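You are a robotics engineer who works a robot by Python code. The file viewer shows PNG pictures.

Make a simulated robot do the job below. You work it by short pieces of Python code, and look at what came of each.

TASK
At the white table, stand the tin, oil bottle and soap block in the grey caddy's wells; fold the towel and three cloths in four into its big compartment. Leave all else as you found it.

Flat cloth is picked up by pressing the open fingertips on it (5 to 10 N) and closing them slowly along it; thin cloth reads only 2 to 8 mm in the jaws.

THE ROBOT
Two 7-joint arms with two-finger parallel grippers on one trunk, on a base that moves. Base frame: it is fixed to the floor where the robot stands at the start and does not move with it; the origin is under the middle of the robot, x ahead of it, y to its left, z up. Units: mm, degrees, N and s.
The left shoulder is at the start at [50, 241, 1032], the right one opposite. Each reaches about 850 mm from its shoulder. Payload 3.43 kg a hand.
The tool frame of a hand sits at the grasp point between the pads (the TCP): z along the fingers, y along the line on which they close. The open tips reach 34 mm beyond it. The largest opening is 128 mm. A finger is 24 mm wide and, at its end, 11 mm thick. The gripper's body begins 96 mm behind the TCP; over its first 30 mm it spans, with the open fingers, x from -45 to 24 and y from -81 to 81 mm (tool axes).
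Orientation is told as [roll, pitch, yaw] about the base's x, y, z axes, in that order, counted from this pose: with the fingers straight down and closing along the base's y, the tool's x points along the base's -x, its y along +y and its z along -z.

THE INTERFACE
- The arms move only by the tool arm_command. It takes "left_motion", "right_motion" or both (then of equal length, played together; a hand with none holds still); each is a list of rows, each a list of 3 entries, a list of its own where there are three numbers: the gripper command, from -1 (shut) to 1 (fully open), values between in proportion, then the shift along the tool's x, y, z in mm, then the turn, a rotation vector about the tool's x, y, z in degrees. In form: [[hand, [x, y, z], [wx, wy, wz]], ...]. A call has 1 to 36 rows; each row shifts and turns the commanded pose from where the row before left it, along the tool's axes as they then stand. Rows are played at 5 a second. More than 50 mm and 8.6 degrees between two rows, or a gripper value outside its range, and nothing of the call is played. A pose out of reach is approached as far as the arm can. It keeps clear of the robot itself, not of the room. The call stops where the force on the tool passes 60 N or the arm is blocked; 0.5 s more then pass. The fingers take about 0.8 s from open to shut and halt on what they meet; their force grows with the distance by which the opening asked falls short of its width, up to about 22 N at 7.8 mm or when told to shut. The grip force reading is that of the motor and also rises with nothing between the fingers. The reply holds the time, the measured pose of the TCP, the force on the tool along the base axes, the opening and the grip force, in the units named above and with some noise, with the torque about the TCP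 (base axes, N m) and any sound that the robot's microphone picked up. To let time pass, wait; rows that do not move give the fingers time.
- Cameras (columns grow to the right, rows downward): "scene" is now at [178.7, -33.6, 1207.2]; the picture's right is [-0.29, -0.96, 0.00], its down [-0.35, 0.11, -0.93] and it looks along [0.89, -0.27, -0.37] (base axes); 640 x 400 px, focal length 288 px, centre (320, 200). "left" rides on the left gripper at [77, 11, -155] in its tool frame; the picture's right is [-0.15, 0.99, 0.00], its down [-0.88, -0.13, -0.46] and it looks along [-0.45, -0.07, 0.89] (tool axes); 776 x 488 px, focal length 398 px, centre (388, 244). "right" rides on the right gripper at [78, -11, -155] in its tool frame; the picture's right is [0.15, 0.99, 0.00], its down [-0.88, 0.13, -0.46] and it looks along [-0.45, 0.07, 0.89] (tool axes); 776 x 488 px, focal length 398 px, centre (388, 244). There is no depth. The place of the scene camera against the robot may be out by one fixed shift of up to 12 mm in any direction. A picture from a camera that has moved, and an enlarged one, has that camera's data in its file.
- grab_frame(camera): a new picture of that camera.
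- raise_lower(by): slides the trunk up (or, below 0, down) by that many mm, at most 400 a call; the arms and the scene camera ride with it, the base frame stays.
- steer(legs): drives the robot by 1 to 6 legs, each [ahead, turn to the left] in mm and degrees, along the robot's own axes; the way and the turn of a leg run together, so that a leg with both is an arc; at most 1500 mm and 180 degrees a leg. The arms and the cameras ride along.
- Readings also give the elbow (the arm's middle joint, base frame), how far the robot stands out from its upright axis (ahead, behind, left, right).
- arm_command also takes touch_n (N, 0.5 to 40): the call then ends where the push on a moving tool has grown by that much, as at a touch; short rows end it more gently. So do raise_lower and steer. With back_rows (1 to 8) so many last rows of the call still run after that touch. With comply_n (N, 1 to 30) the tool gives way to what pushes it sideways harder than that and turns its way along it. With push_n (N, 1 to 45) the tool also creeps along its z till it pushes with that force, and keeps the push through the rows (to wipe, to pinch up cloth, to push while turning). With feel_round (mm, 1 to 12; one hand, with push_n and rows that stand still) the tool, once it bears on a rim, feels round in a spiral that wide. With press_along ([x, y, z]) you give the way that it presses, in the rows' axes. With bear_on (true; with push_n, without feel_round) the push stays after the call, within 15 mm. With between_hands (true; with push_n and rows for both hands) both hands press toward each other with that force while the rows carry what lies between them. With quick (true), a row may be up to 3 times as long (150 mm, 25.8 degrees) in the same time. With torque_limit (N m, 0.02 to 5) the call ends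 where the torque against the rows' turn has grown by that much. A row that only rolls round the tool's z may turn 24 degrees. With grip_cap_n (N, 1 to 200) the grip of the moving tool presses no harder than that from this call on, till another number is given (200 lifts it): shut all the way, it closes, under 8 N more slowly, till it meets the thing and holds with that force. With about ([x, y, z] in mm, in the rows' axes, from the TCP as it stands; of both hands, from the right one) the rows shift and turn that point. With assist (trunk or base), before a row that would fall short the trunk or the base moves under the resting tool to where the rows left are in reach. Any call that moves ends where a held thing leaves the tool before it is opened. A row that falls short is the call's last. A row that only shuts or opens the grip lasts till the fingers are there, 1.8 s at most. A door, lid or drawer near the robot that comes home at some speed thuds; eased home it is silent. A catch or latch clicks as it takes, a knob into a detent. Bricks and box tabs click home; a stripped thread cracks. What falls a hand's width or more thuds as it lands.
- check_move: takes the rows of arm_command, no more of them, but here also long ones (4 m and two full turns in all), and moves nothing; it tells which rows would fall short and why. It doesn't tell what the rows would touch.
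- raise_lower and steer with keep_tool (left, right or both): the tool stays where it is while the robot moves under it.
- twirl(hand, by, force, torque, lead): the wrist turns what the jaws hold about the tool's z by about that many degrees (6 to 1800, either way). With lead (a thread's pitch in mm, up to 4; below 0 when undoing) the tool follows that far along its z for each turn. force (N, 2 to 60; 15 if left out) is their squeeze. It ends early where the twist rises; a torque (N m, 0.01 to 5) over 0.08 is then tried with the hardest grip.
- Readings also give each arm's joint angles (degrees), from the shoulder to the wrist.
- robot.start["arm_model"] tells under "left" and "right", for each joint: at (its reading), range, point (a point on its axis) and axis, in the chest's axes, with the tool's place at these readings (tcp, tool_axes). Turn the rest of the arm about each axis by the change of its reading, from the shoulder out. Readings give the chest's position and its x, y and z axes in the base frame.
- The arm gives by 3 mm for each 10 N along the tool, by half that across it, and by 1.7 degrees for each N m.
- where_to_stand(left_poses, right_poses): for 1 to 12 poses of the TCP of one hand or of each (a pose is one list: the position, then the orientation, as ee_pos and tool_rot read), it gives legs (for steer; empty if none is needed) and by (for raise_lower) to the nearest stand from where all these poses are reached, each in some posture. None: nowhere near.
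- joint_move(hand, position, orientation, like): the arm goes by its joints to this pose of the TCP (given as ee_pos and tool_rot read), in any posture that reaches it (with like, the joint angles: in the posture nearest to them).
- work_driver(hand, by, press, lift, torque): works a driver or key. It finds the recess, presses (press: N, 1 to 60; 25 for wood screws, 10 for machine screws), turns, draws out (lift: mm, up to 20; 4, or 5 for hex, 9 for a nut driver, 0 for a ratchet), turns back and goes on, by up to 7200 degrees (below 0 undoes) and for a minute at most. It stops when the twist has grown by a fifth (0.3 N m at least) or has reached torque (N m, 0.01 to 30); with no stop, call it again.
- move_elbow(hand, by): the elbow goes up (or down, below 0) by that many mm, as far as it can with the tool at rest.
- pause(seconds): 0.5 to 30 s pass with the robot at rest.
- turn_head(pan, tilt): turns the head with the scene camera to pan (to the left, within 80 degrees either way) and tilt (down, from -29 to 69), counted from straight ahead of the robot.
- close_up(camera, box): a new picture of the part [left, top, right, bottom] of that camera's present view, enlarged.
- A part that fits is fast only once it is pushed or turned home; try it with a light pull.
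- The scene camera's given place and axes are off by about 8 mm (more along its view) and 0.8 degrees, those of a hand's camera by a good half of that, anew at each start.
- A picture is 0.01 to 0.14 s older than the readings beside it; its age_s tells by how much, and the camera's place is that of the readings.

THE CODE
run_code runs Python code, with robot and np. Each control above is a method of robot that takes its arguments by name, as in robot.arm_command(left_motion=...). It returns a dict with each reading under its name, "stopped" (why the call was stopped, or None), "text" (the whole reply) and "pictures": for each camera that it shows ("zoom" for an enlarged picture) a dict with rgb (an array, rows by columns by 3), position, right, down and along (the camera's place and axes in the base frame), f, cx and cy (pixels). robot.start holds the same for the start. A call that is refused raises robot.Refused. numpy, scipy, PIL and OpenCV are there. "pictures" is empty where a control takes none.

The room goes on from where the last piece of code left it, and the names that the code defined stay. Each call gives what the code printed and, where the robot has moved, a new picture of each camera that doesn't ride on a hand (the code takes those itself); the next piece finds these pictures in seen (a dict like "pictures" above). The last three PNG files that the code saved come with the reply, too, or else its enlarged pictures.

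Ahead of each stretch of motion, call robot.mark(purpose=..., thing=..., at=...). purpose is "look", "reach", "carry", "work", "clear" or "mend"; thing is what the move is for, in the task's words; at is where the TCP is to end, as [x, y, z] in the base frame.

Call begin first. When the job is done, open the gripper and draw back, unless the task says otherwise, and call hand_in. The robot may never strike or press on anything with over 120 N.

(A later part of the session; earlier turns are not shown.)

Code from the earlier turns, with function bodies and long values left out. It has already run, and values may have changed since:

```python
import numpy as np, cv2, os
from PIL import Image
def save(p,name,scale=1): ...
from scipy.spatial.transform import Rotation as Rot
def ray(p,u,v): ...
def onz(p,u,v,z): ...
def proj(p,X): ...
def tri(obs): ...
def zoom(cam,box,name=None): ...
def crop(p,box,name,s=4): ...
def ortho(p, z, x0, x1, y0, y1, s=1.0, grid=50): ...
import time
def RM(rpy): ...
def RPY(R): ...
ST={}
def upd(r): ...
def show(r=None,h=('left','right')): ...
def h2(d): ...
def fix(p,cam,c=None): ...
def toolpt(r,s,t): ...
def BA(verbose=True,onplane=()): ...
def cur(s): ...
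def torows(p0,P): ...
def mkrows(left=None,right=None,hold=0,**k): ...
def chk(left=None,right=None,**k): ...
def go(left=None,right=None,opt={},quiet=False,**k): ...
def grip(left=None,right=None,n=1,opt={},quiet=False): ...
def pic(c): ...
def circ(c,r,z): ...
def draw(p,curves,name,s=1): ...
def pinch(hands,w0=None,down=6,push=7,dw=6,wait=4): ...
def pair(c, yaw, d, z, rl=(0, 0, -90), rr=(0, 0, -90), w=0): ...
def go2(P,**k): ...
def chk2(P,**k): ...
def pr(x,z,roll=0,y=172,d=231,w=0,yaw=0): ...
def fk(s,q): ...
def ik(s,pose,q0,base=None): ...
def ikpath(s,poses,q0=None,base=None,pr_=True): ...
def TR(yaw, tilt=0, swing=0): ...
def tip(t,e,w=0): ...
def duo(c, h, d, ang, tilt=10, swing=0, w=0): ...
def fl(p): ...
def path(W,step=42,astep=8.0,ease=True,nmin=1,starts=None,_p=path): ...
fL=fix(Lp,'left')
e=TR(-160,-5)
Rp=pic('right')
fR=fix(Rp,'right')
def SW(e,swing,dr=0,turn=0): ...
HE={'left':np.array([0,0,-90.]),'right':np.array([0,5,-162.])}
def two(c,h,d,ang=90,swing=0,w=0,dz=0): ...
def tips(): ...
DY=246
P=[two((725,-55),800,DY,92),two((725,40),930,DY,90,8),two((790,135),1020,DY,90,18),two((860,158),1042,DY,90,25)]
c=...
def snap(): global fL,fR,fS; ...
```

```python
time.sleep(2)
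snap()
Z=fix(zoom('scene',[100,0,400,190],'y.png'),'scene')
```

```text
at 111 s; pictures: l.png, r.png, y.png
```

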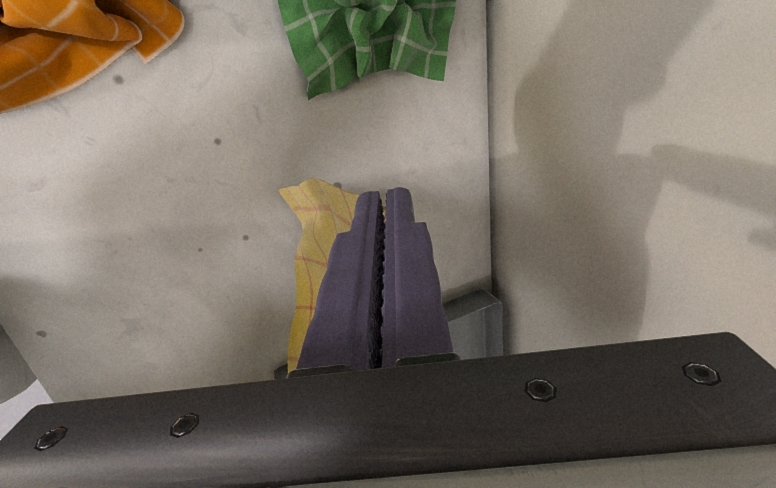

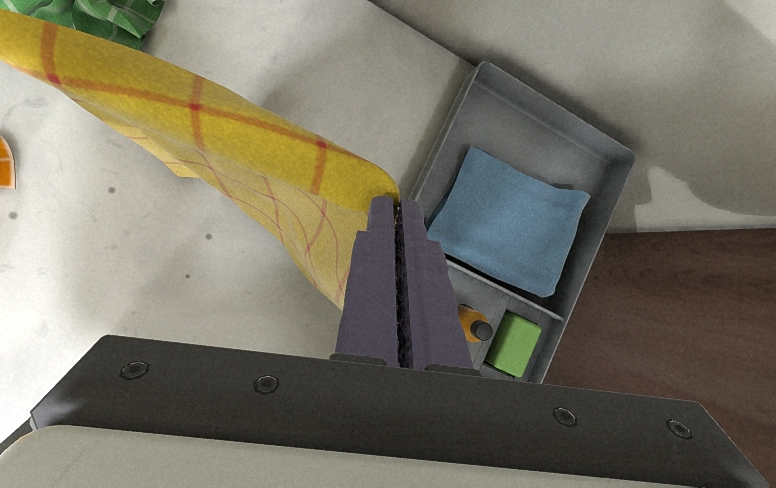

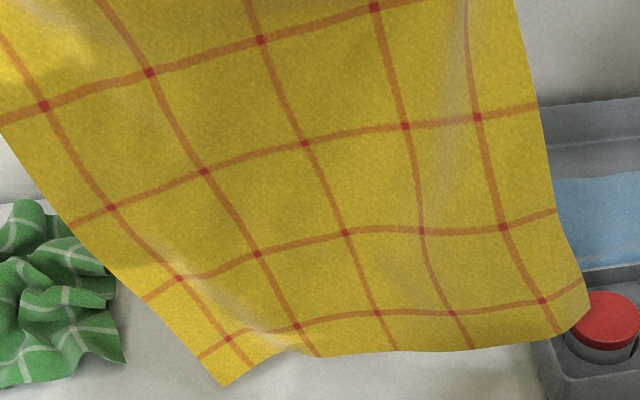

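```python
print(tri([(Z,224,386),(fL,279,189),(fR,179,177)]))
for uv in [(590,308),(570,330),(541,301),(503,227),(478,117),(377,313),(228,339),(44,105)]:
    o,d=ray(Z,*uv);print(uv,[np.round(o+d*(x-o[0])/d[0]) for x in (800,820,845)])
```

```text
(array([838.5 , 226.81, 765.09]), [1.2, 2.6, 3.2])
(590, 308) [array([800., -44., 828.]), array([820., -55., 805.]), array([845., -69., 777.])]
(570, 330) [array([800., -32., 808.]), array([820., -43., 784.]), array([845., -56., 754.])]
(541, 301) [array([800.,  -6., 843.]), array([820., -15., 822.]), array([845., -25., 795.])]
(503, 227) [array([800.,  24., 909.]), array([820.,  18., 892.]), array([845.,  10., 872.])]
(478, 117) [array([800.,  40., 976.]), array([820.,  35., 965.]), array([845.,  29., 950.])]
(377, 313) [array([800., 104., 857.]), array([820., 103., 836.]), array([845., 102., 811.])]
(228, 339) [array([800., 196., 855.]), array([820., 202., 835.]), array([845., 210., 809.])]
(44, 105) [array([ 800.,  222., 1004.]), array([820., 230., 994.]), array([845., 240., 982.])]
at 111 s; pictures: none, as the robot has not moved
```

```python
P=[two((860,165),1085,DY,90,30)]
c=chk2(P)
if 'every' in c['text']:
    go2(P,step=18)
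snap()
```

```text
3 rows: every row is in reach
stopped: None
left [842.9, 287.3, 1113.7] [30.0, -0.4, -90.0] F [-0.7, -0.8, 0.4] w 2.3 g 22.5 q [138.7, 49.9, -90.9, 109.6, 103.4, -104.1, -18.3] elb [669.0, 557.0, 1194.0]
right [839.9, 40.8, 1112.8] [10.6, 33.4, -158.6] F [-0.8, 0.2, 0.5] w 2.3 g 22.4 q [133.1, 18.1, -90.3, 92.2, -78.7, 83.7, 45.7] elb [568.0, -224.0, 1238.0]
t 112.3 chest [377.1, 146.7, 1032.9]
["left joints allow a turn about the tool's z of: [150.0, -190.0]", "right joints allow a turn about the tool's z of: [130.0, -210.0]"]
at 113 s; pictures: scene, l.png, r.png
```

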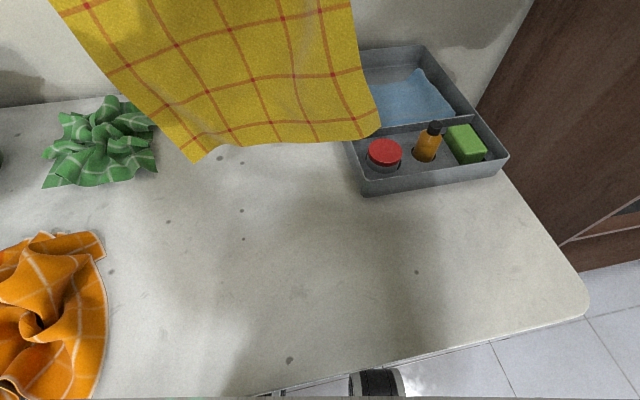

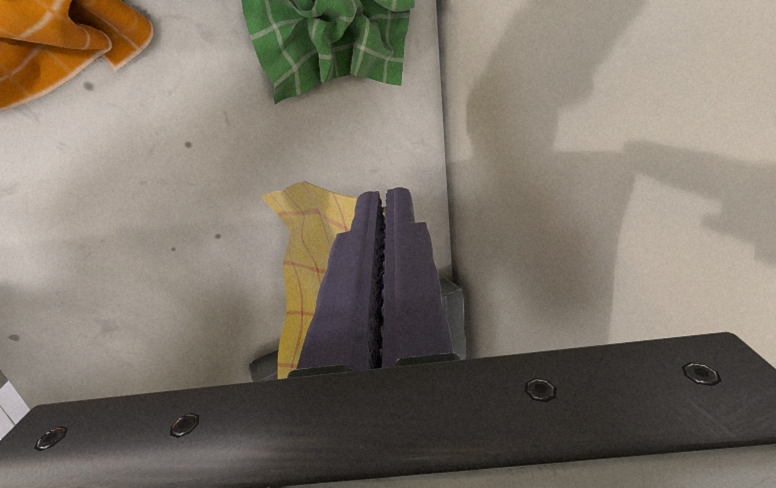

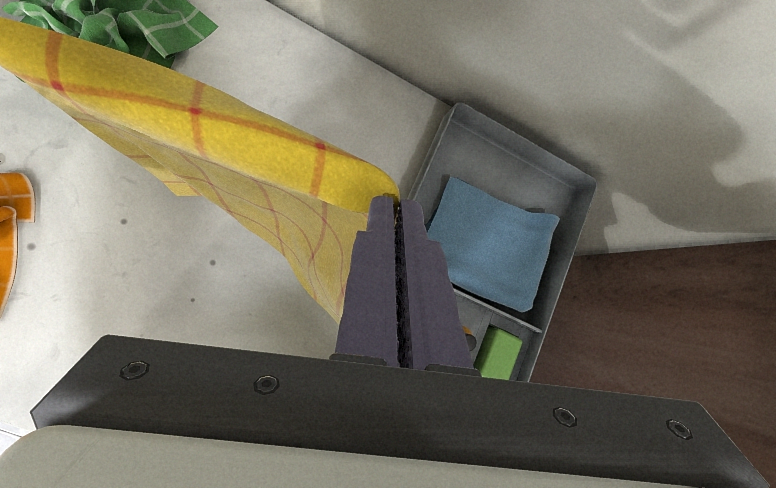

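```python
def hp(s,t,swing=0,turn=0,w=0): return tip(t,SW(HE[s],swing,turn,turn),w)
def twoY(x,h,phi,swing,yl=280,dy=240,off=52,w=0):
    # x,h: left tip; the right one lies off mm down the cloth, whose slope there is phi
    c,s_=np.cos(np.radians(phi)),np.sin(np.radians(phi))
    return hp('left',[x,yl,h],swing,w=w),hp('right',[x-off*c,yl-dy,h-off*s_],swing,w=w)
P=[twoY(790,1085,90,20,yl=290),twoY(700,1055,90,2,yl=284),twoY(672,1030,90,-5,yl=282)]
P2=[twoY(700,1005,85,-5),twoY(790,935,65,0),twoY(900,840,45,10),twoY(975,775,15,22),twoY(990,752,0,25)]
c=chk2(P+P2)
if 'every' in c['text']:
    go2(P,step=24)
snap()
```

```text
17 rows: every row is in reach
stopped: None
left [675.1, 281.6, 1064.0] [-4.9, 0.3, -89.9] F [0.7, -0.4, 1.3] w 2.3 g 21.8 q [141.1, 50.6, -92.2, 116.7, 142.2, -107.6, -2.4] elb [662.0, 561.0, 1197.0]
right [672.0, 42.1, 1011.8] [-1.6, -0.1, -162.1] F [-1.4, 0.3, 0.4] w 2.3 g 21.4 q [127.2, 21.8, -87.9, 107.0, -51.3, 93.3, 56.6] elb [579.0, -247.0, 1212.0]
t 115.9 chest [377.2, 146.6, 1032.6]
["left joints allow a turn about the tool's z of: [180.0, -190.0]", "right joints allow a turn about the tool's z of: [150.0, -240.0]"]
at 118 s; pictures: scene, l.png, r.png
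```

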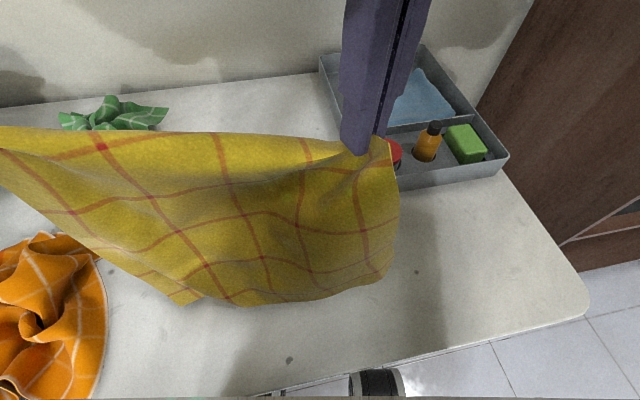

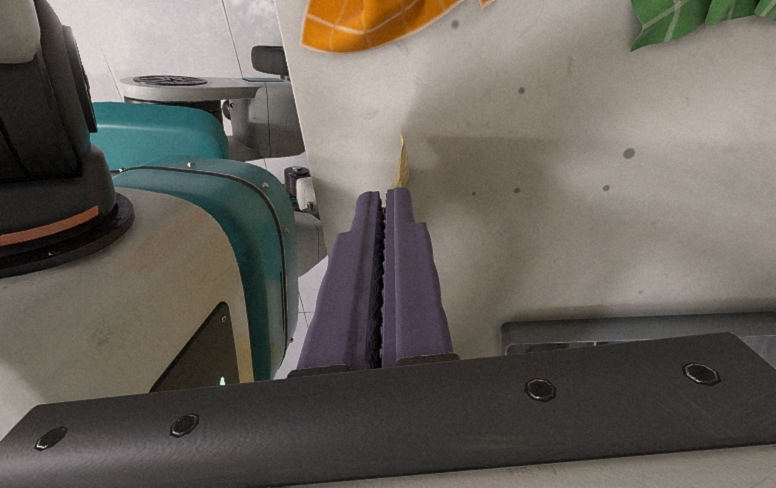

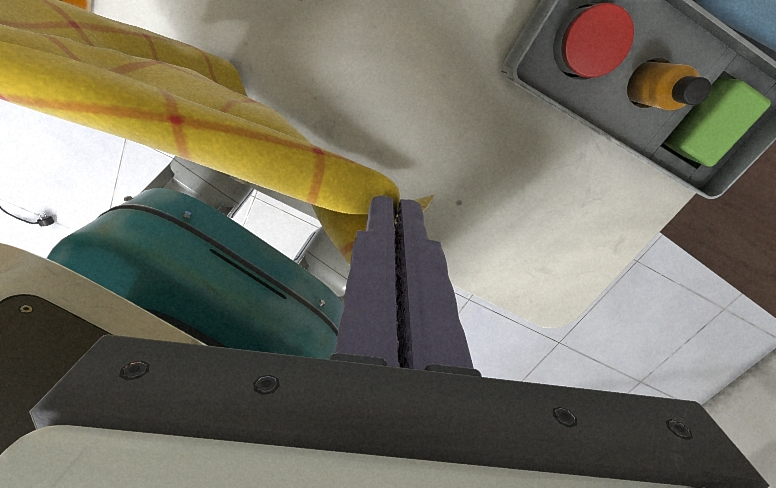

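```python
print(onz(fR,433,197,755),onz(fL,402,133,755),onz(fS,185,306,755))
P2=[twoY(700,1008,85,-5,yl=286),twoY(790,935,65,0,yl=290),twoY(900,840,45,10,yl=290),twoY(965,785,20,20,yl=288)]
go2(P2,step=26)
snap()
```

```text
[624.   -24.43 755.  ] [660.22 263.02 755.  ] [652.87 256.11 755.  ]
stopped: None
left [952.8, 287.6, 816.4] [20.1, -0.2, -90.0] F [0.2, -0.4, -0.5] w 2.3 g 21.9 q [108.2, 50.8, -112.3, 105.7, 79.9, -71.3, -20.2] elb [729.0, 547.0, 1091.0]
right [903.0, 47.2, 799.1] [6.5, 24.3, -160.2] F [-0.3, 0.2, 0.1] w 2.3 g 21.8 q [104.5, 10.8, -111.3, 91.6, -100.2, 60.4, 54.6] elb [655.0, -206.0, 1102.0]
t 121.4 chest [377.2, 146.6, 1032.5]
["left joints allow a turn about the tool's z of: [150.0, -190.0]", "right joints allow a turn about the tool's z of: [120.0, -220.0]"]
at 121 s; pictures: scene, l.png, r.png
```

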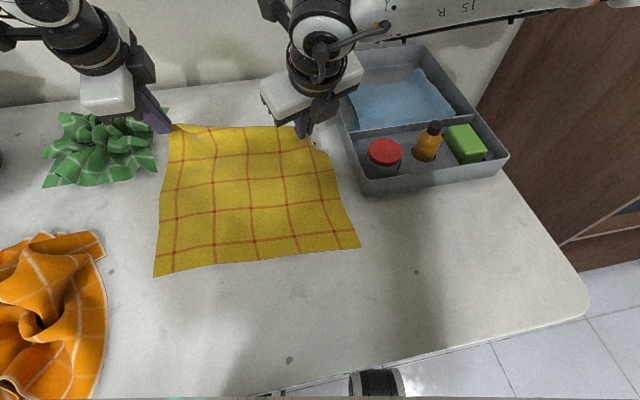

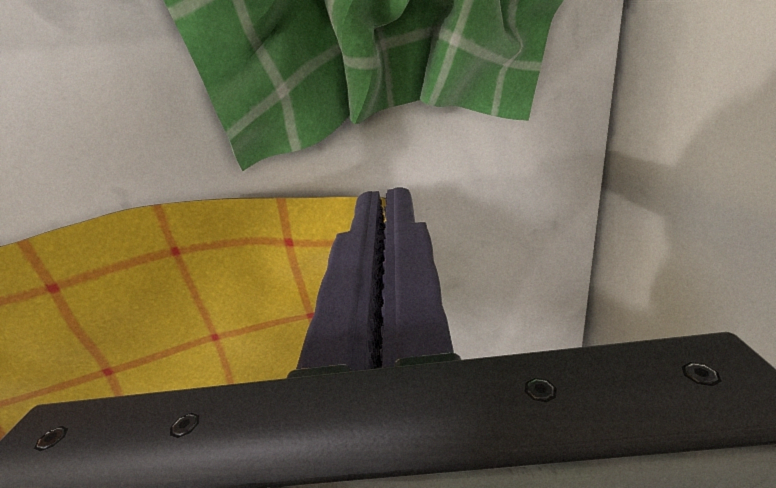

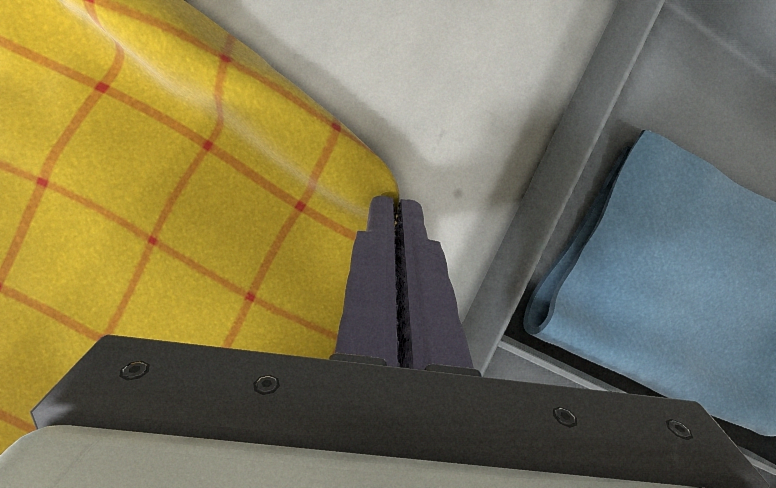

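```python
go([hp('left',[979,288,765],15),hp('left',[980,288,746],8)],[hp('right',[919,48,757],14),hp('right',[916,48,746],8)],step=14,opt=dict(touch_n=6),quiet=True)
robot.mark(purpose='clear',thing='yellow cloth',at=[880,48,840])
grip(30,40,quiet=True)
go([hp('left',[978,288,770],8,w=30),hp('left',[900,280,800],2,w=44)],[hp('right',[914,48,772],8,w=40),tip([880,48,800],TR(-125,0),44)],step=34)
snap()
Z=fix(zoom('scene',[130,100,380,290]),'scene')
Image.fromarray(ortho(Z,742,660,1030,-40,340,2.2)).save('o.png')
```

```text
["left joints allow a turn about the tool's z of: [140.0, -200.0]", "right joints allow a turn about the tool's z of: [130.0, -210.0]", "stopped in row 5 (right hand): the force on the tool changed by as much as was asked; the commanded pose now lies on the row's line, as far along as the tool got"]
stopped: None
left [898.0, 279.8, 833.6] [2.3, 0.5, -89.9] F [0.2, 0.8, 0.6] w 42.5 g 0.1 q [109.4, 47.9, -109.2, 100.6, 99.7, -82.6, -26.8] elb [735.0, 535.0, 1100.0]
right [880.3, 48.1, 834.7] [0.0, -0.1, -124.9] F [-0.7, 0.6, 0.7] w 42.5 g 0.1 q [101.5, 3.0, -101.0, 66.7, -75.3, 85.3, -6.1] elb [670.0, -165.0, 1091.0]
t 126.4 chest [377.2, 146.7, 1032.9]
["left joints allow a turn about the tool's z of: [140.0, -200.0]", "right joints allow a turn about the tool's z of: [180.0, -160.0]"]
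at 126 s; pictures: scene, l.png, r.png, o.png
```

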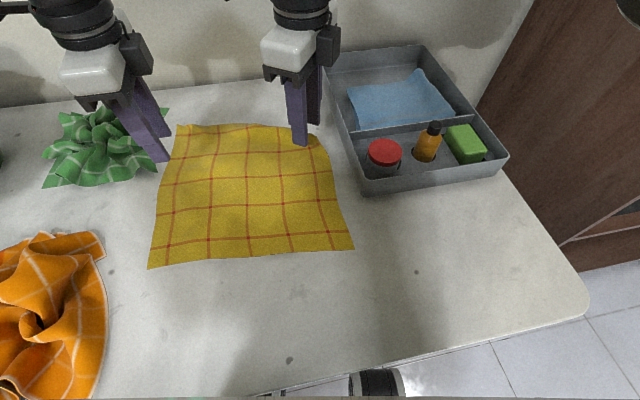

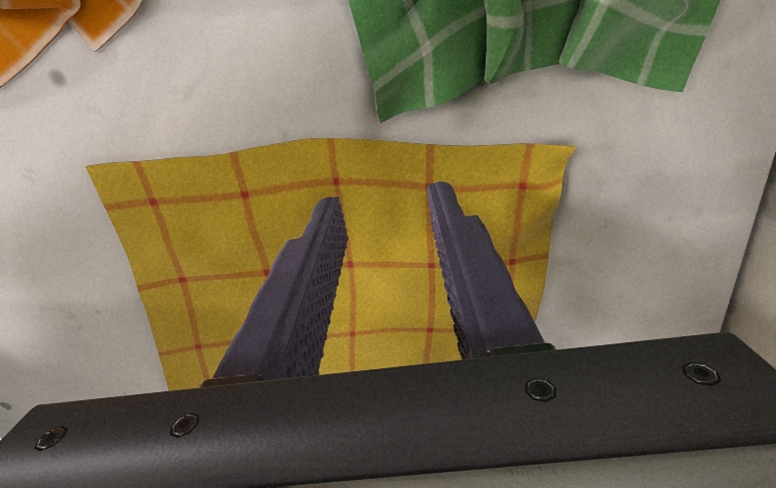

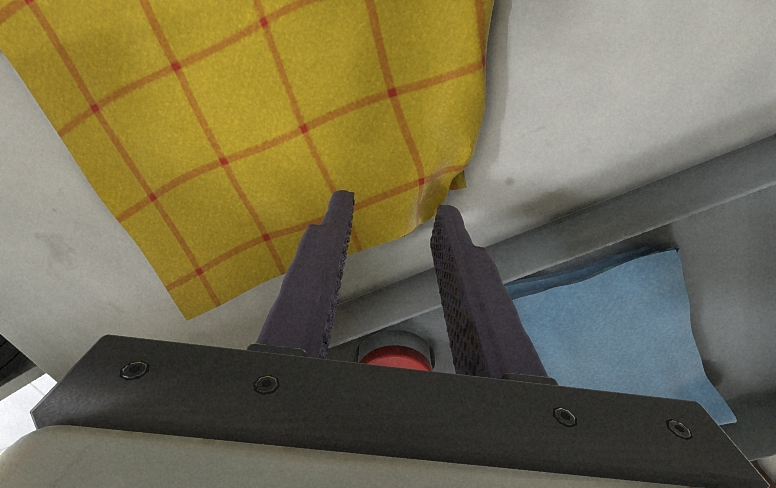

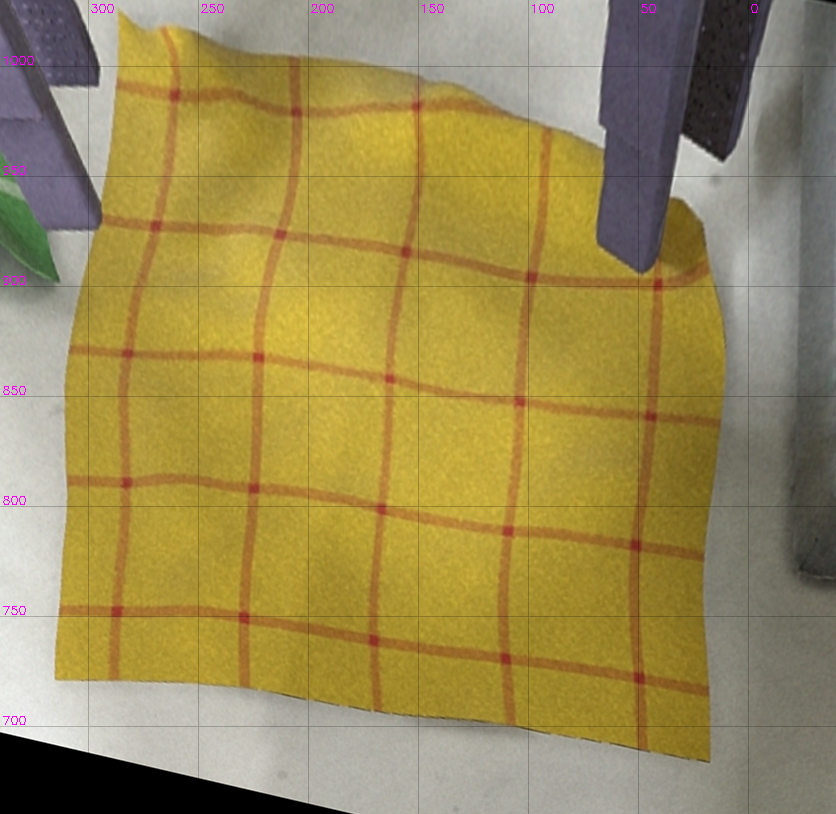

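```python
A=np.array([869,282.]);B=np.array([841,45.]);c0=(A+B)/2;d0=np.linalg.norm(A-B);y0=np.degrees(np.arctan2(*(A-B)[::-1]))-90
print(c0,d0,y0)
robot.mark(purpose='reach',thing='yellow cloth',at=[841,45,776])
go2([pair(c0+[4,0],y0,d0,805,w=44),pair(c0,y0,d0,782,w=44)],step=30)
robot.mark(purpose='work',thing='yellow cloth',at=[841,45,776])
pinch(['left','right'],down=6,dw=7,wait=3)
snap()
```

```text
[855.  163.5] 238.64827675891564 -6.737888594750842
stopped: None
left [868.8, 282.3, 781.9] [0.0, -0.4, -96.6] F [0.4, -0.5, 0.4] w 42.5 g 0.0 q [103.7, 50.6, -110.3, 106.1, 95.9, -78.1, -30.2] elb [733.0, 546.0, 1076.0]
right [840.9, 45.2, 781.4] [0.4, -0.1, -97.0] F [0.3, -0.9, 2.2] w 42.5 g 0.0 q [97.0, 8.5, -102.4, 80.9, -81.6, 79.9, -25.0] elb [665.0, -194.0, 1067.0]
t 128.1 chest [377.2, 146.7, 1032.9]
["left joints allow a turn about the tool's z of: [140.0, -200.0]", "right joints allow a turn about the tool's z of: [200.0, -140.0]"]
stopped: None
left [869.3, 281.5, 775.9] [-0.2, -0.4, -96.6] F [-1.1, 0.2, 6.4] w 2.3 g 21.9 q [102.5, 50.2, -110.1, 105.4, 95.5, -77.7, -30.4] elb [735.0, 544.0, 1072.0]
right [840.1, 45.6, 775.9] [0.3, -0.1, -96.7] F [-1.6, 0.3, 7.3] w 2.3 g 22.0 q [96.4, 8.3, -102.7, 80.7, -81.9, 79.5, -25.4] elb [666.0, -194.0, 1063.0]
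t 131.6 chest [376.2, 146.7, 1032.9]
["left joints allow a turn about the tool's z of: [140.0, -200.0]", "right joints allow a turn about the tool's z of: [200.0, -140.0]"]
at 132 s; pictures: scene, l.png, r.png
```

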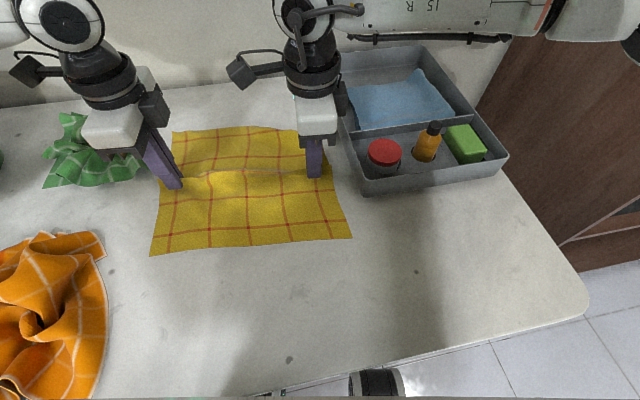

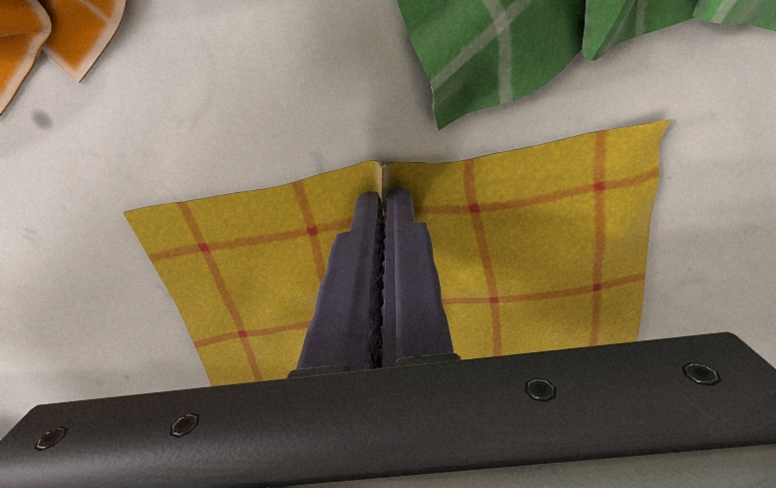

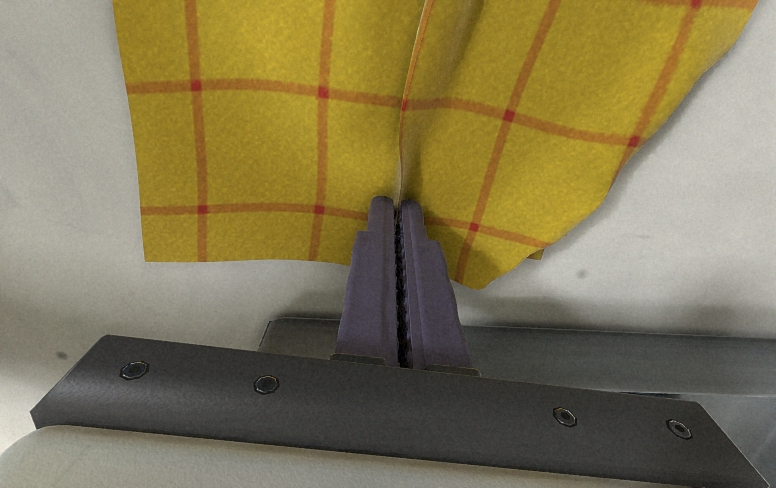

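```python
P=[pair(c0,y0,d0,830),pair(c0+[-25,0],y0,d0,905),pair((760,160),y0,d0,925)]
robot.mark(purpose='work',thing='yellow cloth',at=fl(P[-1][1][:3]))
go2(P,step=28)
snap()
Z=fix(zoom('scene',[100,100,400,290],'y.png'),'scene')
```

```text
stopped: None
left [773.5, 279.9, 921.9] [0.0, 0.0, -97.1] F [0.7, -0.5, 2.1] w 2.3 g 22.2 q [121.0, 55.1, -100.3, 121.9, 112.9, -93.9, -18.1] elb [698.0, 569.0, 1130.0]
right [747.2, 41.0, 922.1] [-0.2, 0.0, -96.8] F [0.2, 1.4, -0.2] w 2.3 g 22.0 q [111.3, 17.4, -91.0, 100.5, -68.8, 91.7, -13.0] elb [629.0, -235.0, 1143.0]
t 133.9 chest [377.2, 146.7, 1033.2]
["left joints allow a turn about the tool's z of: [160.0, -200.0]", "right joints allow a turn about the tool's z of: [230.0, -160.0]"]
at 136 s; pictures: scene, l.png, r.png, y.png
```

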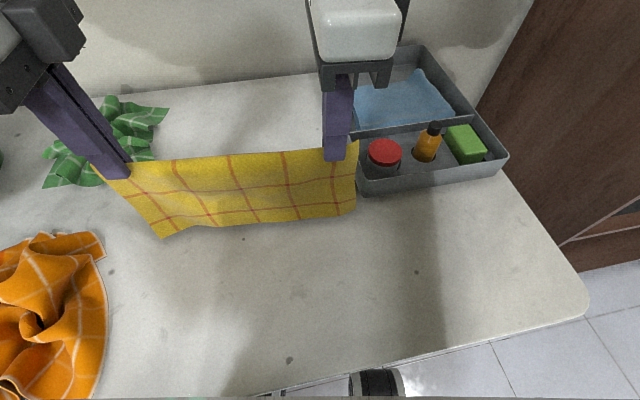

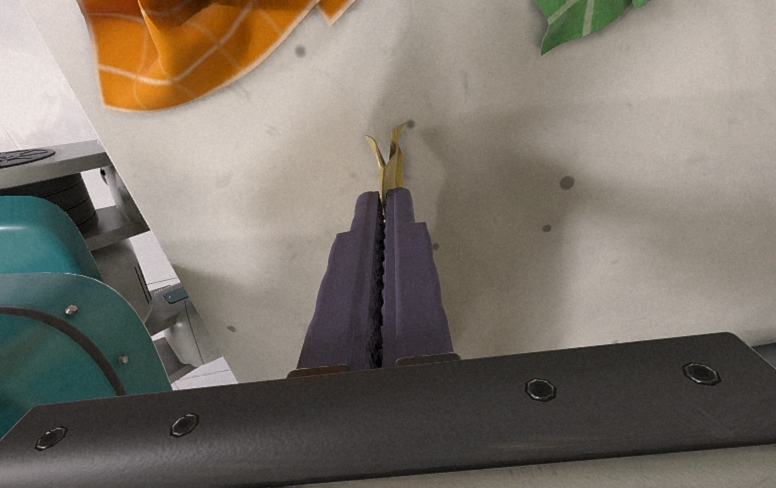

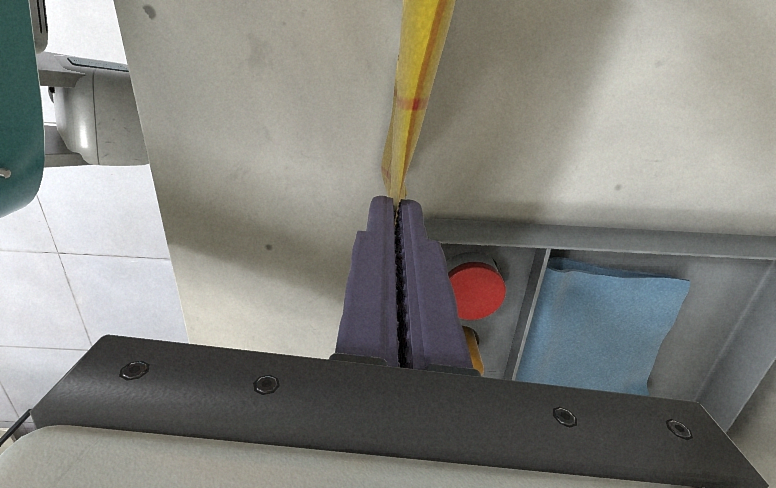

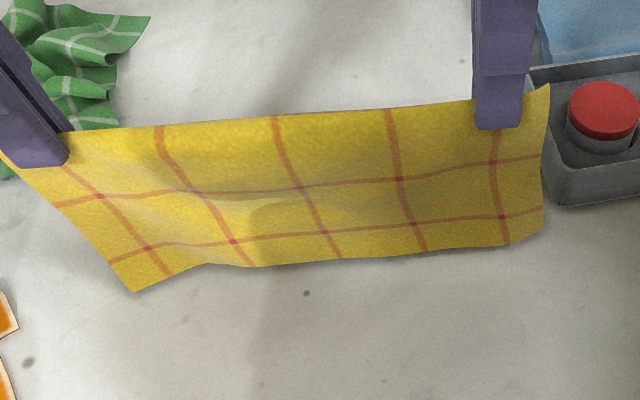

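```python
def prt(x,h,sw=0,y=160,d=d0,yaw=y0,w=0):
    v=np.array([-np.sin(np.radians(yaw)),np.cos(np.radians(yaw))])*d/2
    e=SW(np.array([0,0,-90.]),sw,yaw,yaw)
    return tip([x+v[0],y+v[1],h],e,w),tip([x-v[0],y-v[1],h],e,w)
P=[prt(712,882,0,y=165),prt(712,866,-3,y=165),prt(750,842,-8,y=161),prt(815,792,-17,y=153),prt(848,750,-22,y=149)]
c=chk2(P)
if 'every' in c['text']:
    robot.mark(purpose='work',thing='yellow cloth',at=fl(P[-1][1][:3]))
    go2(P,step=20)
    robot.mark(purpose='clear',thing='yellow cloth',at=[850,40,840])
    go2([prt(848,753,-22,y=149,w=24)],nmin=3,quiet=True)
    go2([prt(858,775,-20,y=149,w=26),prt(850,800,-10,y=149,w=30)])
snap()
Z=fix(zoom('scene',[130,130,380,290]),'scene')
Image.fromarray(ortho(Z,745,660,920,-40,340,2.4)).save('o.png')
```

```text
8 rows: every row is in reach
stopped: None
left [875.1, 265.8, 781.2] [-22.1, -0.1, -96.7] F [0.2, -1.3, 0.6] w 2.3 g 21.3 q [97.4, 36.7, -108.4, 78.5, 114.6, -93.2, -45.1] elb [770.0, 478.0, 1061.0]
right [846.5, 28.6, 780.9] [-21.8, 0.1, -96.9] F [-0.5, 1.7, -0.3] w 2.3 g 22.5 q [90.6, -1.9, -99.9, 47.2, -68.0, 99.2, -47.2] elb [680.0, -140.0, 1033.0]
t 138.9 chest [377.0, 146.7, 1033.6]
["left joints allow a turn about the tool's z of: [130.0, -230.0]", "right joints allow a turn about the tool's z of: [230.0, -120.0]"]
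["left joints allow a turn about the tool's z of: [130.0, -230.0]", "right joints allow a turn about the tool's z of: [230.0, -120.0]"]
stopped: None
left [869.4, 267.2, 833.5] [-9.8, 0.4, -96.6] F [0.5, -0.3, 0.0] w 29.6 g 0.1 q [106.5, 43.6, -107.3, 94.5, 109.2, -89.5, -35.6] elb [749.0, 513.9, 1096.0]
right [841.9, 29.9, 833.8] [-9.6, 0.1, -96.5] F [-0.4, 1.8, 0.0] w 29.2 g 0.1 q [98.9, 6.8, -97.9, 69.0, -71.4, 92.3, -35.3] elb [667.0, -185.0, 1079.0]
t 140.9 chest [377.2, 146.6, 1034.2]
["left joints allow a turn about the tool's z of: [140.0, -220.0]", "right joints allow a turn about the tool's z of: [230.0, -130.0]"]
at 141 s; pictures: scene, l.png, r.png, o.png
```

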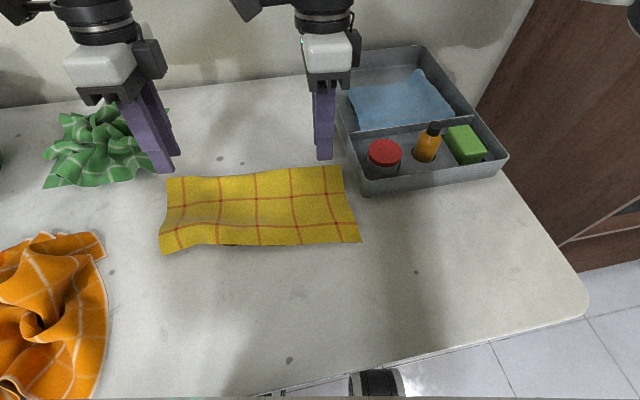

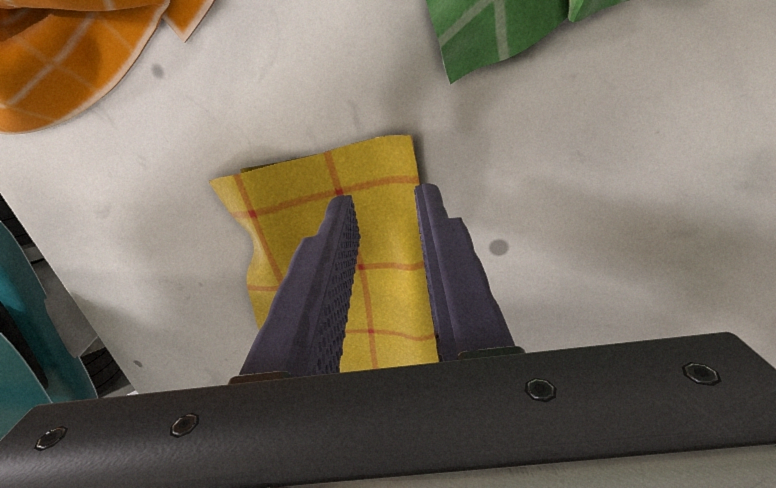

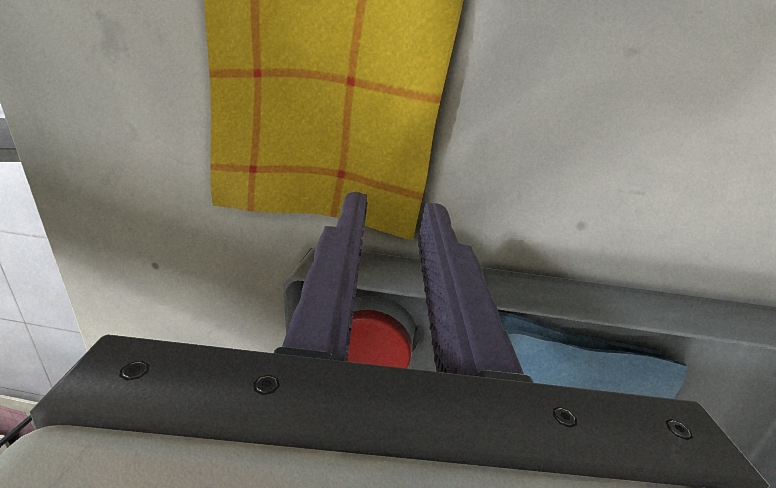

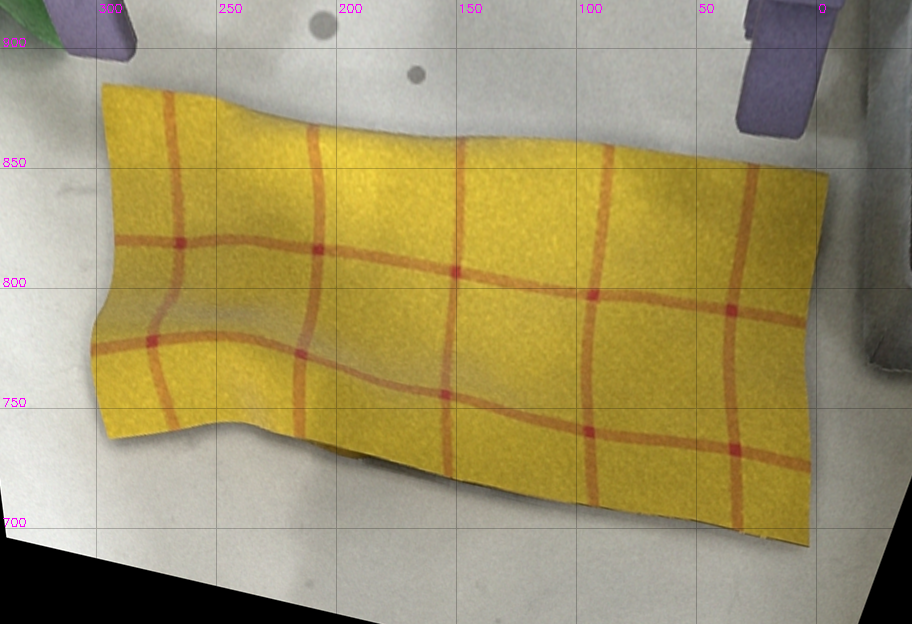

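```python
Z=fix(zoom('scene',[145,195,265,270],'y.png'),'scene')
zl=fix(zoom('left',[190,120,430,271],'l.png'),'left')
```

```text
at 141 s; pictures: y.png, l.png
```

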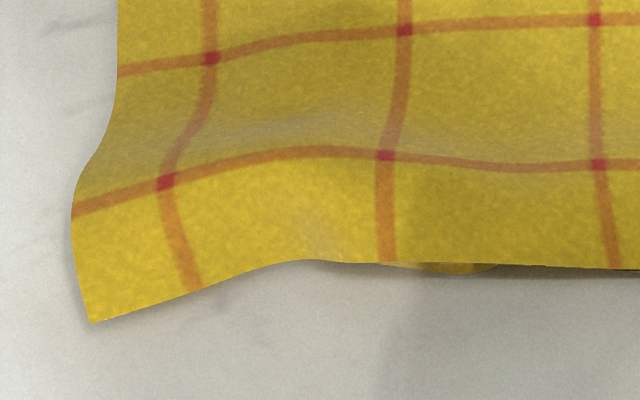

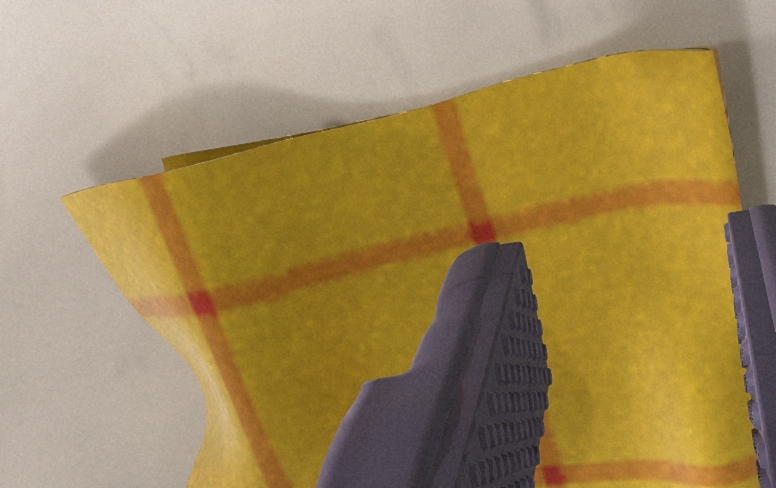

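```python
print('top corner',tri([(zl,63,196),(Z,90,323)]),'cross',tri([(zl,202,304),(Z,166,182)]),tri([(zl,483,232),(Z,211,58)]),'low',onz(zl,163,158,742))
```

```text
top corner (array([735.18, 292.69, 749.64]), [0.1, 0.1]) cross (array([765.6 , 268.57, 764.24]), [0.0, 0.0]) (array([819.37, 265.55, 744.36]), [0.1, 0.1]) low [755.83 294.09 742.  ]
at 141 s; pictures: none, as the robot has not moved
```

```python
D=96;cc=(792,153);an=178
a=duo(cc,775,D,an,w=50);b=duo(cc,752,D,an,w=50)
Lw=[[815,255,850,-5,-4,-58,40],[745,185,838,0,-9,-12,50],a[0],b[0]]
Rw=[[852,62,850,-5,-4,-132,40],[855,130,838,0,-9,-174,50],a[1],b[1]]
c=chk(Lw,Rw)
if 'every row' in c['text']:
    robot.mark(purpose='reach',thing='yellow cloth',at=fl(b[1][:3]))
    go(Lw,Rw)
    robot.mark(purpose='work',thing='yellow cloth',at=fl(b[1][:3]))
    pinch(['left','right'],down=6,dw=7,wait=3)
snap()
Z=fix(zoom('scene',[130,130,380,290],'y.png'),'scene')
```

```text
14 rows: every row is in reach
stopped: None
left [738.1, 154.7, 786.6] [-0.1, -9.8, -2.0] F [1.9, 0.1, 0.9] w 48.8 g 0.0 q [112.2, 25.8, -114.5, 127.5, 87.9, -69.9, 110.5] elb [769.0, 425.0, 1134.0]
right [845.3, 151.8, 784.2] [0.3, -10.4, 177.7] F [-1.4, 0.5, -0.7] w 50.3 g 0.1 q [96.6, -16.9, -107.5, 47.4, -64.1, 87.1, 50.2] elb [678.0, -59.0, 1061.0]
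t 144.2 chest [377.1, 146.6, 1033.6]
["left joints allow a turn about the tool's z of: [280.0, -60.0]", "right joints allow a turn about the tool's z of: [60.0, -220.0]"]
stopped: None
left [739.0, 154.3, 779.2] [-0.1, -10.1, -2.1] F [2.7, 1.4, 7.7] w 8.2 g 5.5 q [111.0, 25.4, -115.0, 127.3, 86.2, -69.7, 111.1] elb [771.0, 423.0, 1129.0]
right [844.2, 150.9, 777.9] [0.0, -9.9, 177.9] F [0.8, 0.0, 7.1] w 3.9 g 8.4 q [96.1, -16.1, -107.7, 49.1, -64.7, 85.7, 50.7] elb [679.0, -64.0, 1059.0]
t 152.6 chest [376.5, 146.7, 1033.6]
["left joints allow a turn about the tool's z of: [280.0, -60.0]", "right joints allow a turn about the tool's z of: [80.0, -220.0]"]
at 153 s; pictures: scene, l.png, r.png, y.png
```

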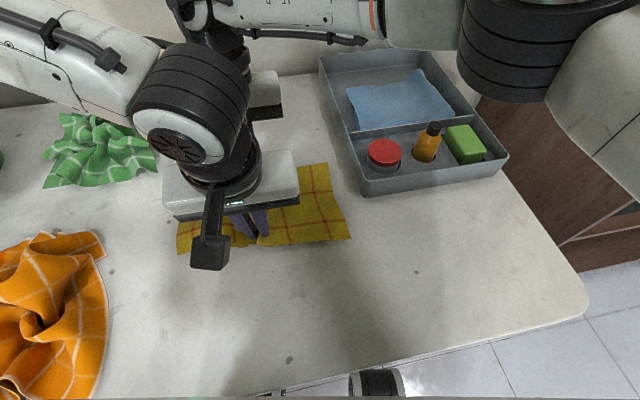

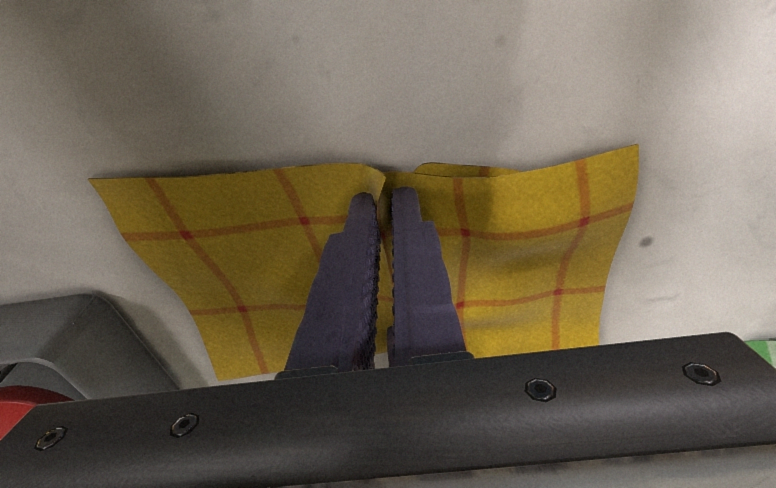

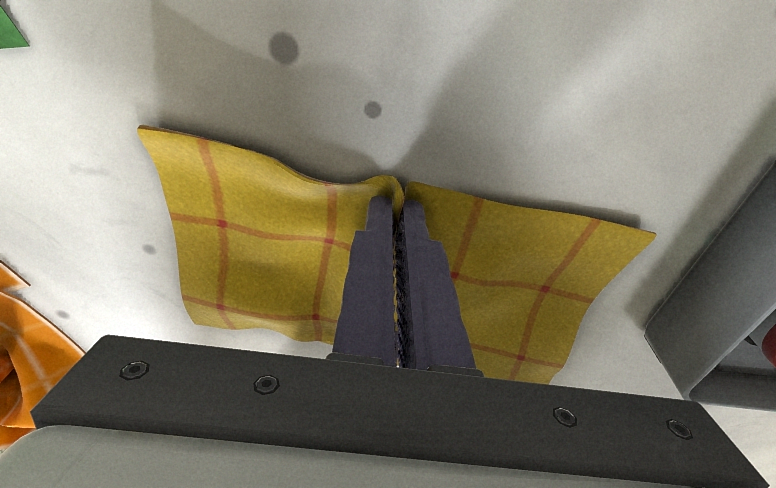

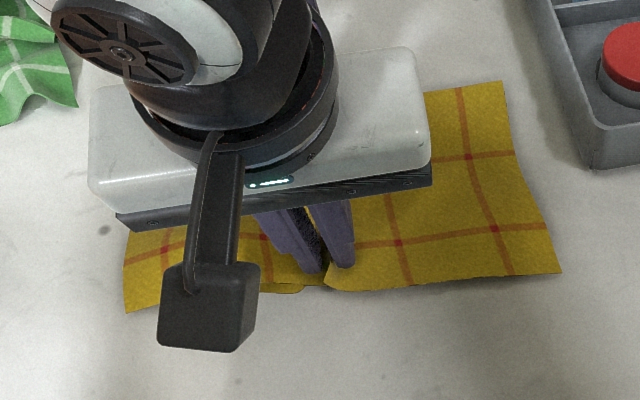

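```python
zl=fix(zoom('left',[300,140,500,380],'l.png'),'left');zr=fix(zoom('right',[300,140,500,380],'r.png'),'right')
Z=fix(zoom('scene',[215,205,295,255],'y.png'),'scene')
```

```text
at 153 s; pictures: l.png, r.png, y.png
```

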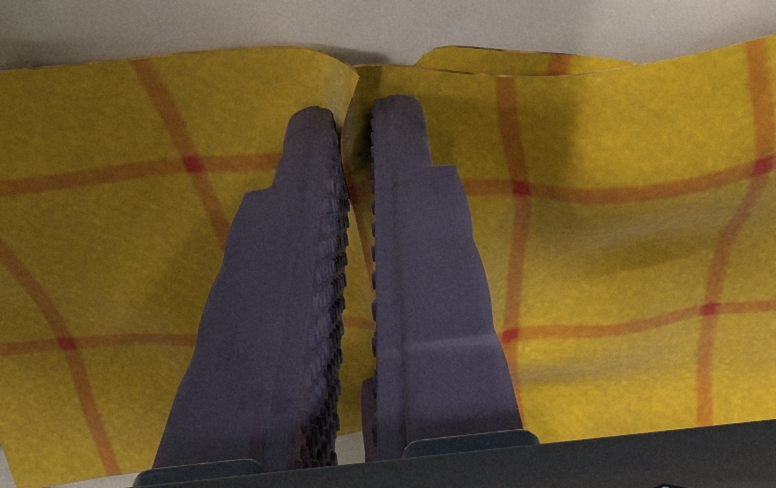

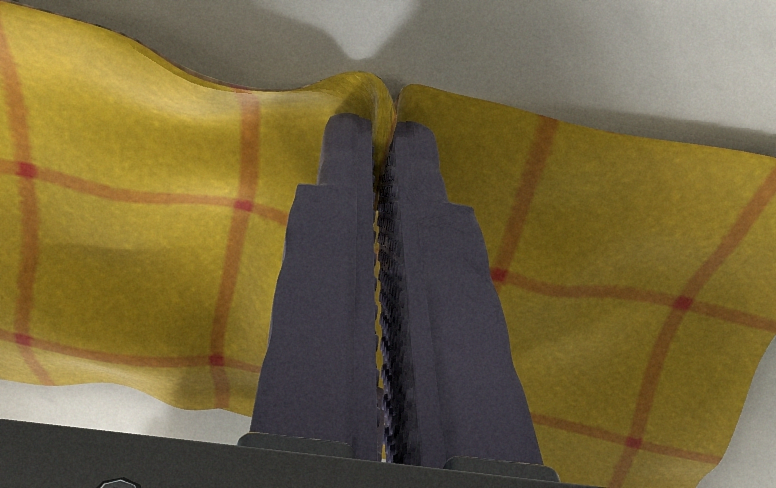

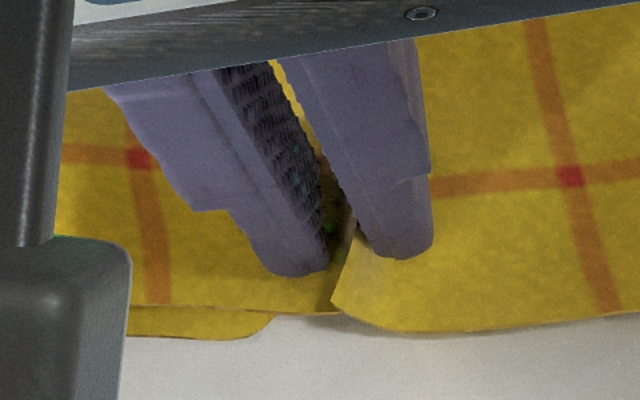

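```python
def shut(hands,up=2):
    r=robot.arm_command(**{s+'_motion':[[-1,[0,0,-up],[0,0,0]],[-1,[0,0,0],[0,0,0]],[-1,[0,0,0],[0,0,0]]] for s in hands});show(r,hands)
shut(['left','right'])
zl=fix(zoom('left',[300,140,500,380],'l.png'),'left')
```

```text
stopped: None
left [739.3, 154.5, 779.9] [-0.1, -10.0, -2.1] F [2.8, -0.2, 2.2] w 7.4 g 5.0 q [111.1, 25.6, -114.9, 127.4, 86.3, -69.8, 110.9] elb [771.0, 424.0, 1129.0]
right [844.4, 150.8, 778.1] [0.0, -10.1, 178.0] F [-0.6, 0.6, 3.9] w 3.9 g 8.6 q [96.1, -16.1, -107.7, 48.9, -64.6, 85.9, 50.5] elb [679.0, -63.0, 1059.0]
t 153.3 chest [376.9, 146.7, 1033.5]
at 153 s; pictures: scene, l.png
```

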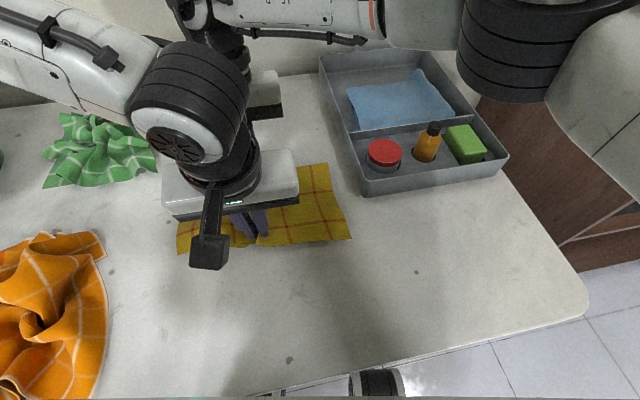

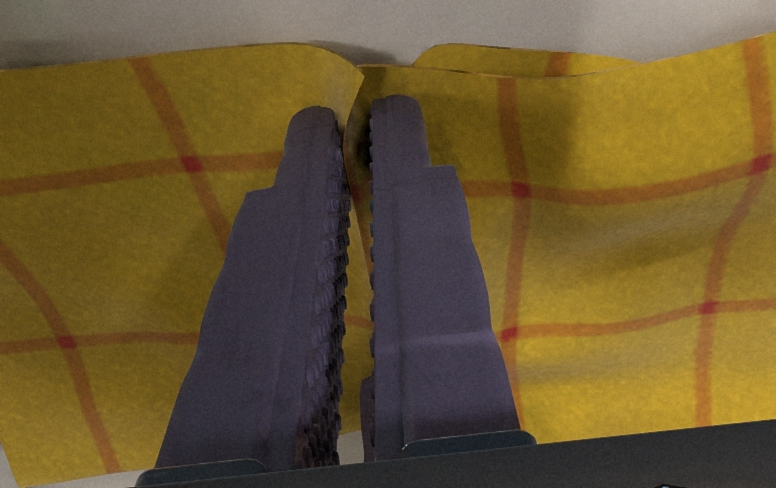

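```python
z=[[0,0,0],[0,0,0]]
r=robot.arm_command(left_motion=[[12/64-1]+z,[-1]+z,[-1]+z],right_motion=[[-1]+z,[-1]+z,[-1]+z],grip_cap_n=200);show(r)
zl=fix(zoom('left',[300,140,500,380],'l.png'),'left')
```

```text
stopped: None
left [739.2, 154.9, 780.5] [0.0, -9.6, -2.1] F [1.9, -0.8, 6.4] w 5.5 g 16.2 q [111.1, 25.7, -114.8, 127.1, 86.9, -69.9, 110.4] elb [771.0, 425.0, 1129.0]
right [844.2, 150.9, 778.3] [0.0, -10.1, 178.0] F [-0.7, 0.4, 1.9] w 3.9 g 8.6 q [96.1, -16.2, -107.7, 48.8, -64.6, 86.0, 50.5] elb [679.0, -63.0, 1059.0]
t 154.9 chest [376.9, 146.7, 1033.6]
at 155 s; pictures: scene, l.png
```

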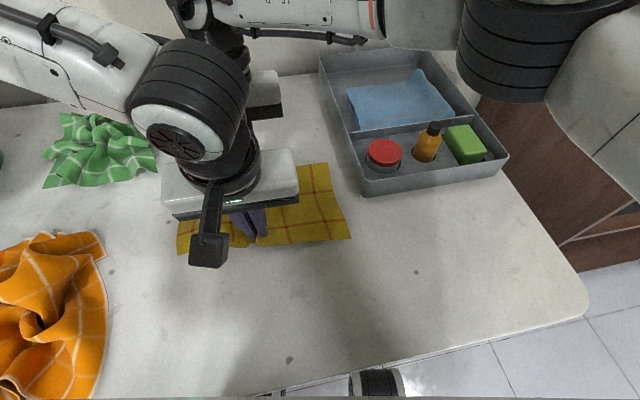

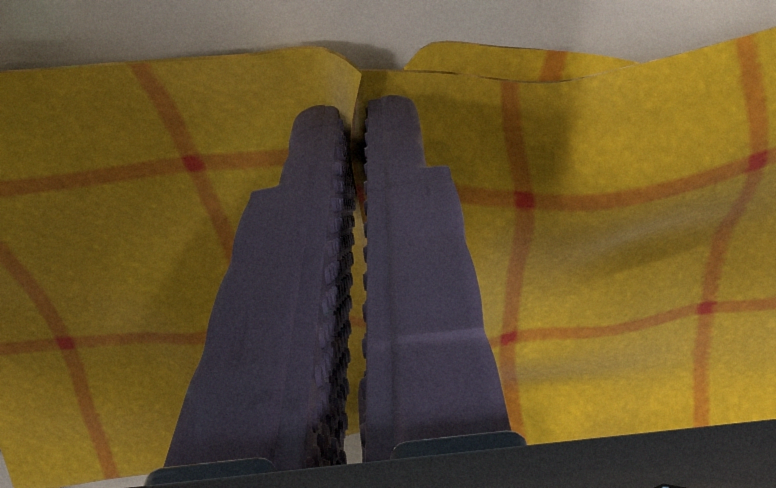

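```python
robot.mark(purpose='carry',thing='yellow cloth',at=[950,-200,800])
D=94
go2([duo(cc,800,D,an),duo((795,148),870,D,170,swing=4)],step=24,astep=7)
snap()
Z=fix(zoom('scene',[130,130,380,290],'y.png'),'scene')
```

```text
stopped: None
left [742.0, 155.2, 902.1] [4.0, -10.3, -10.5] F [0.8, -0.2, 0.2] w 3.1 g 22.4 q [123.3, 27.6, -102.1, 122.7, 106.9, -82.8, 93.6] elb [742.0, 440.0, 1185.0]
right [847.1, 137.4, 903.1] [-3.7, -10.4, 170.6] F [-1.9, 1.2, 0.9] w 3.9 g 8.8 q [107.6, -10.2, -99.5, 51.3, -58.0, 93.9, 57.5] elb [669.0, -92.0, 1121.0]
t 156.9 chest [377.2, 146.7, 1032.9]
["left joints allow a turn about the tool's z of: [270.0, -120.0]", "right joints allow a turn about the tool's z of: [120.0, -230.0]"]
at 157 s; pictures: scene, l.png, r.png, y.png
```

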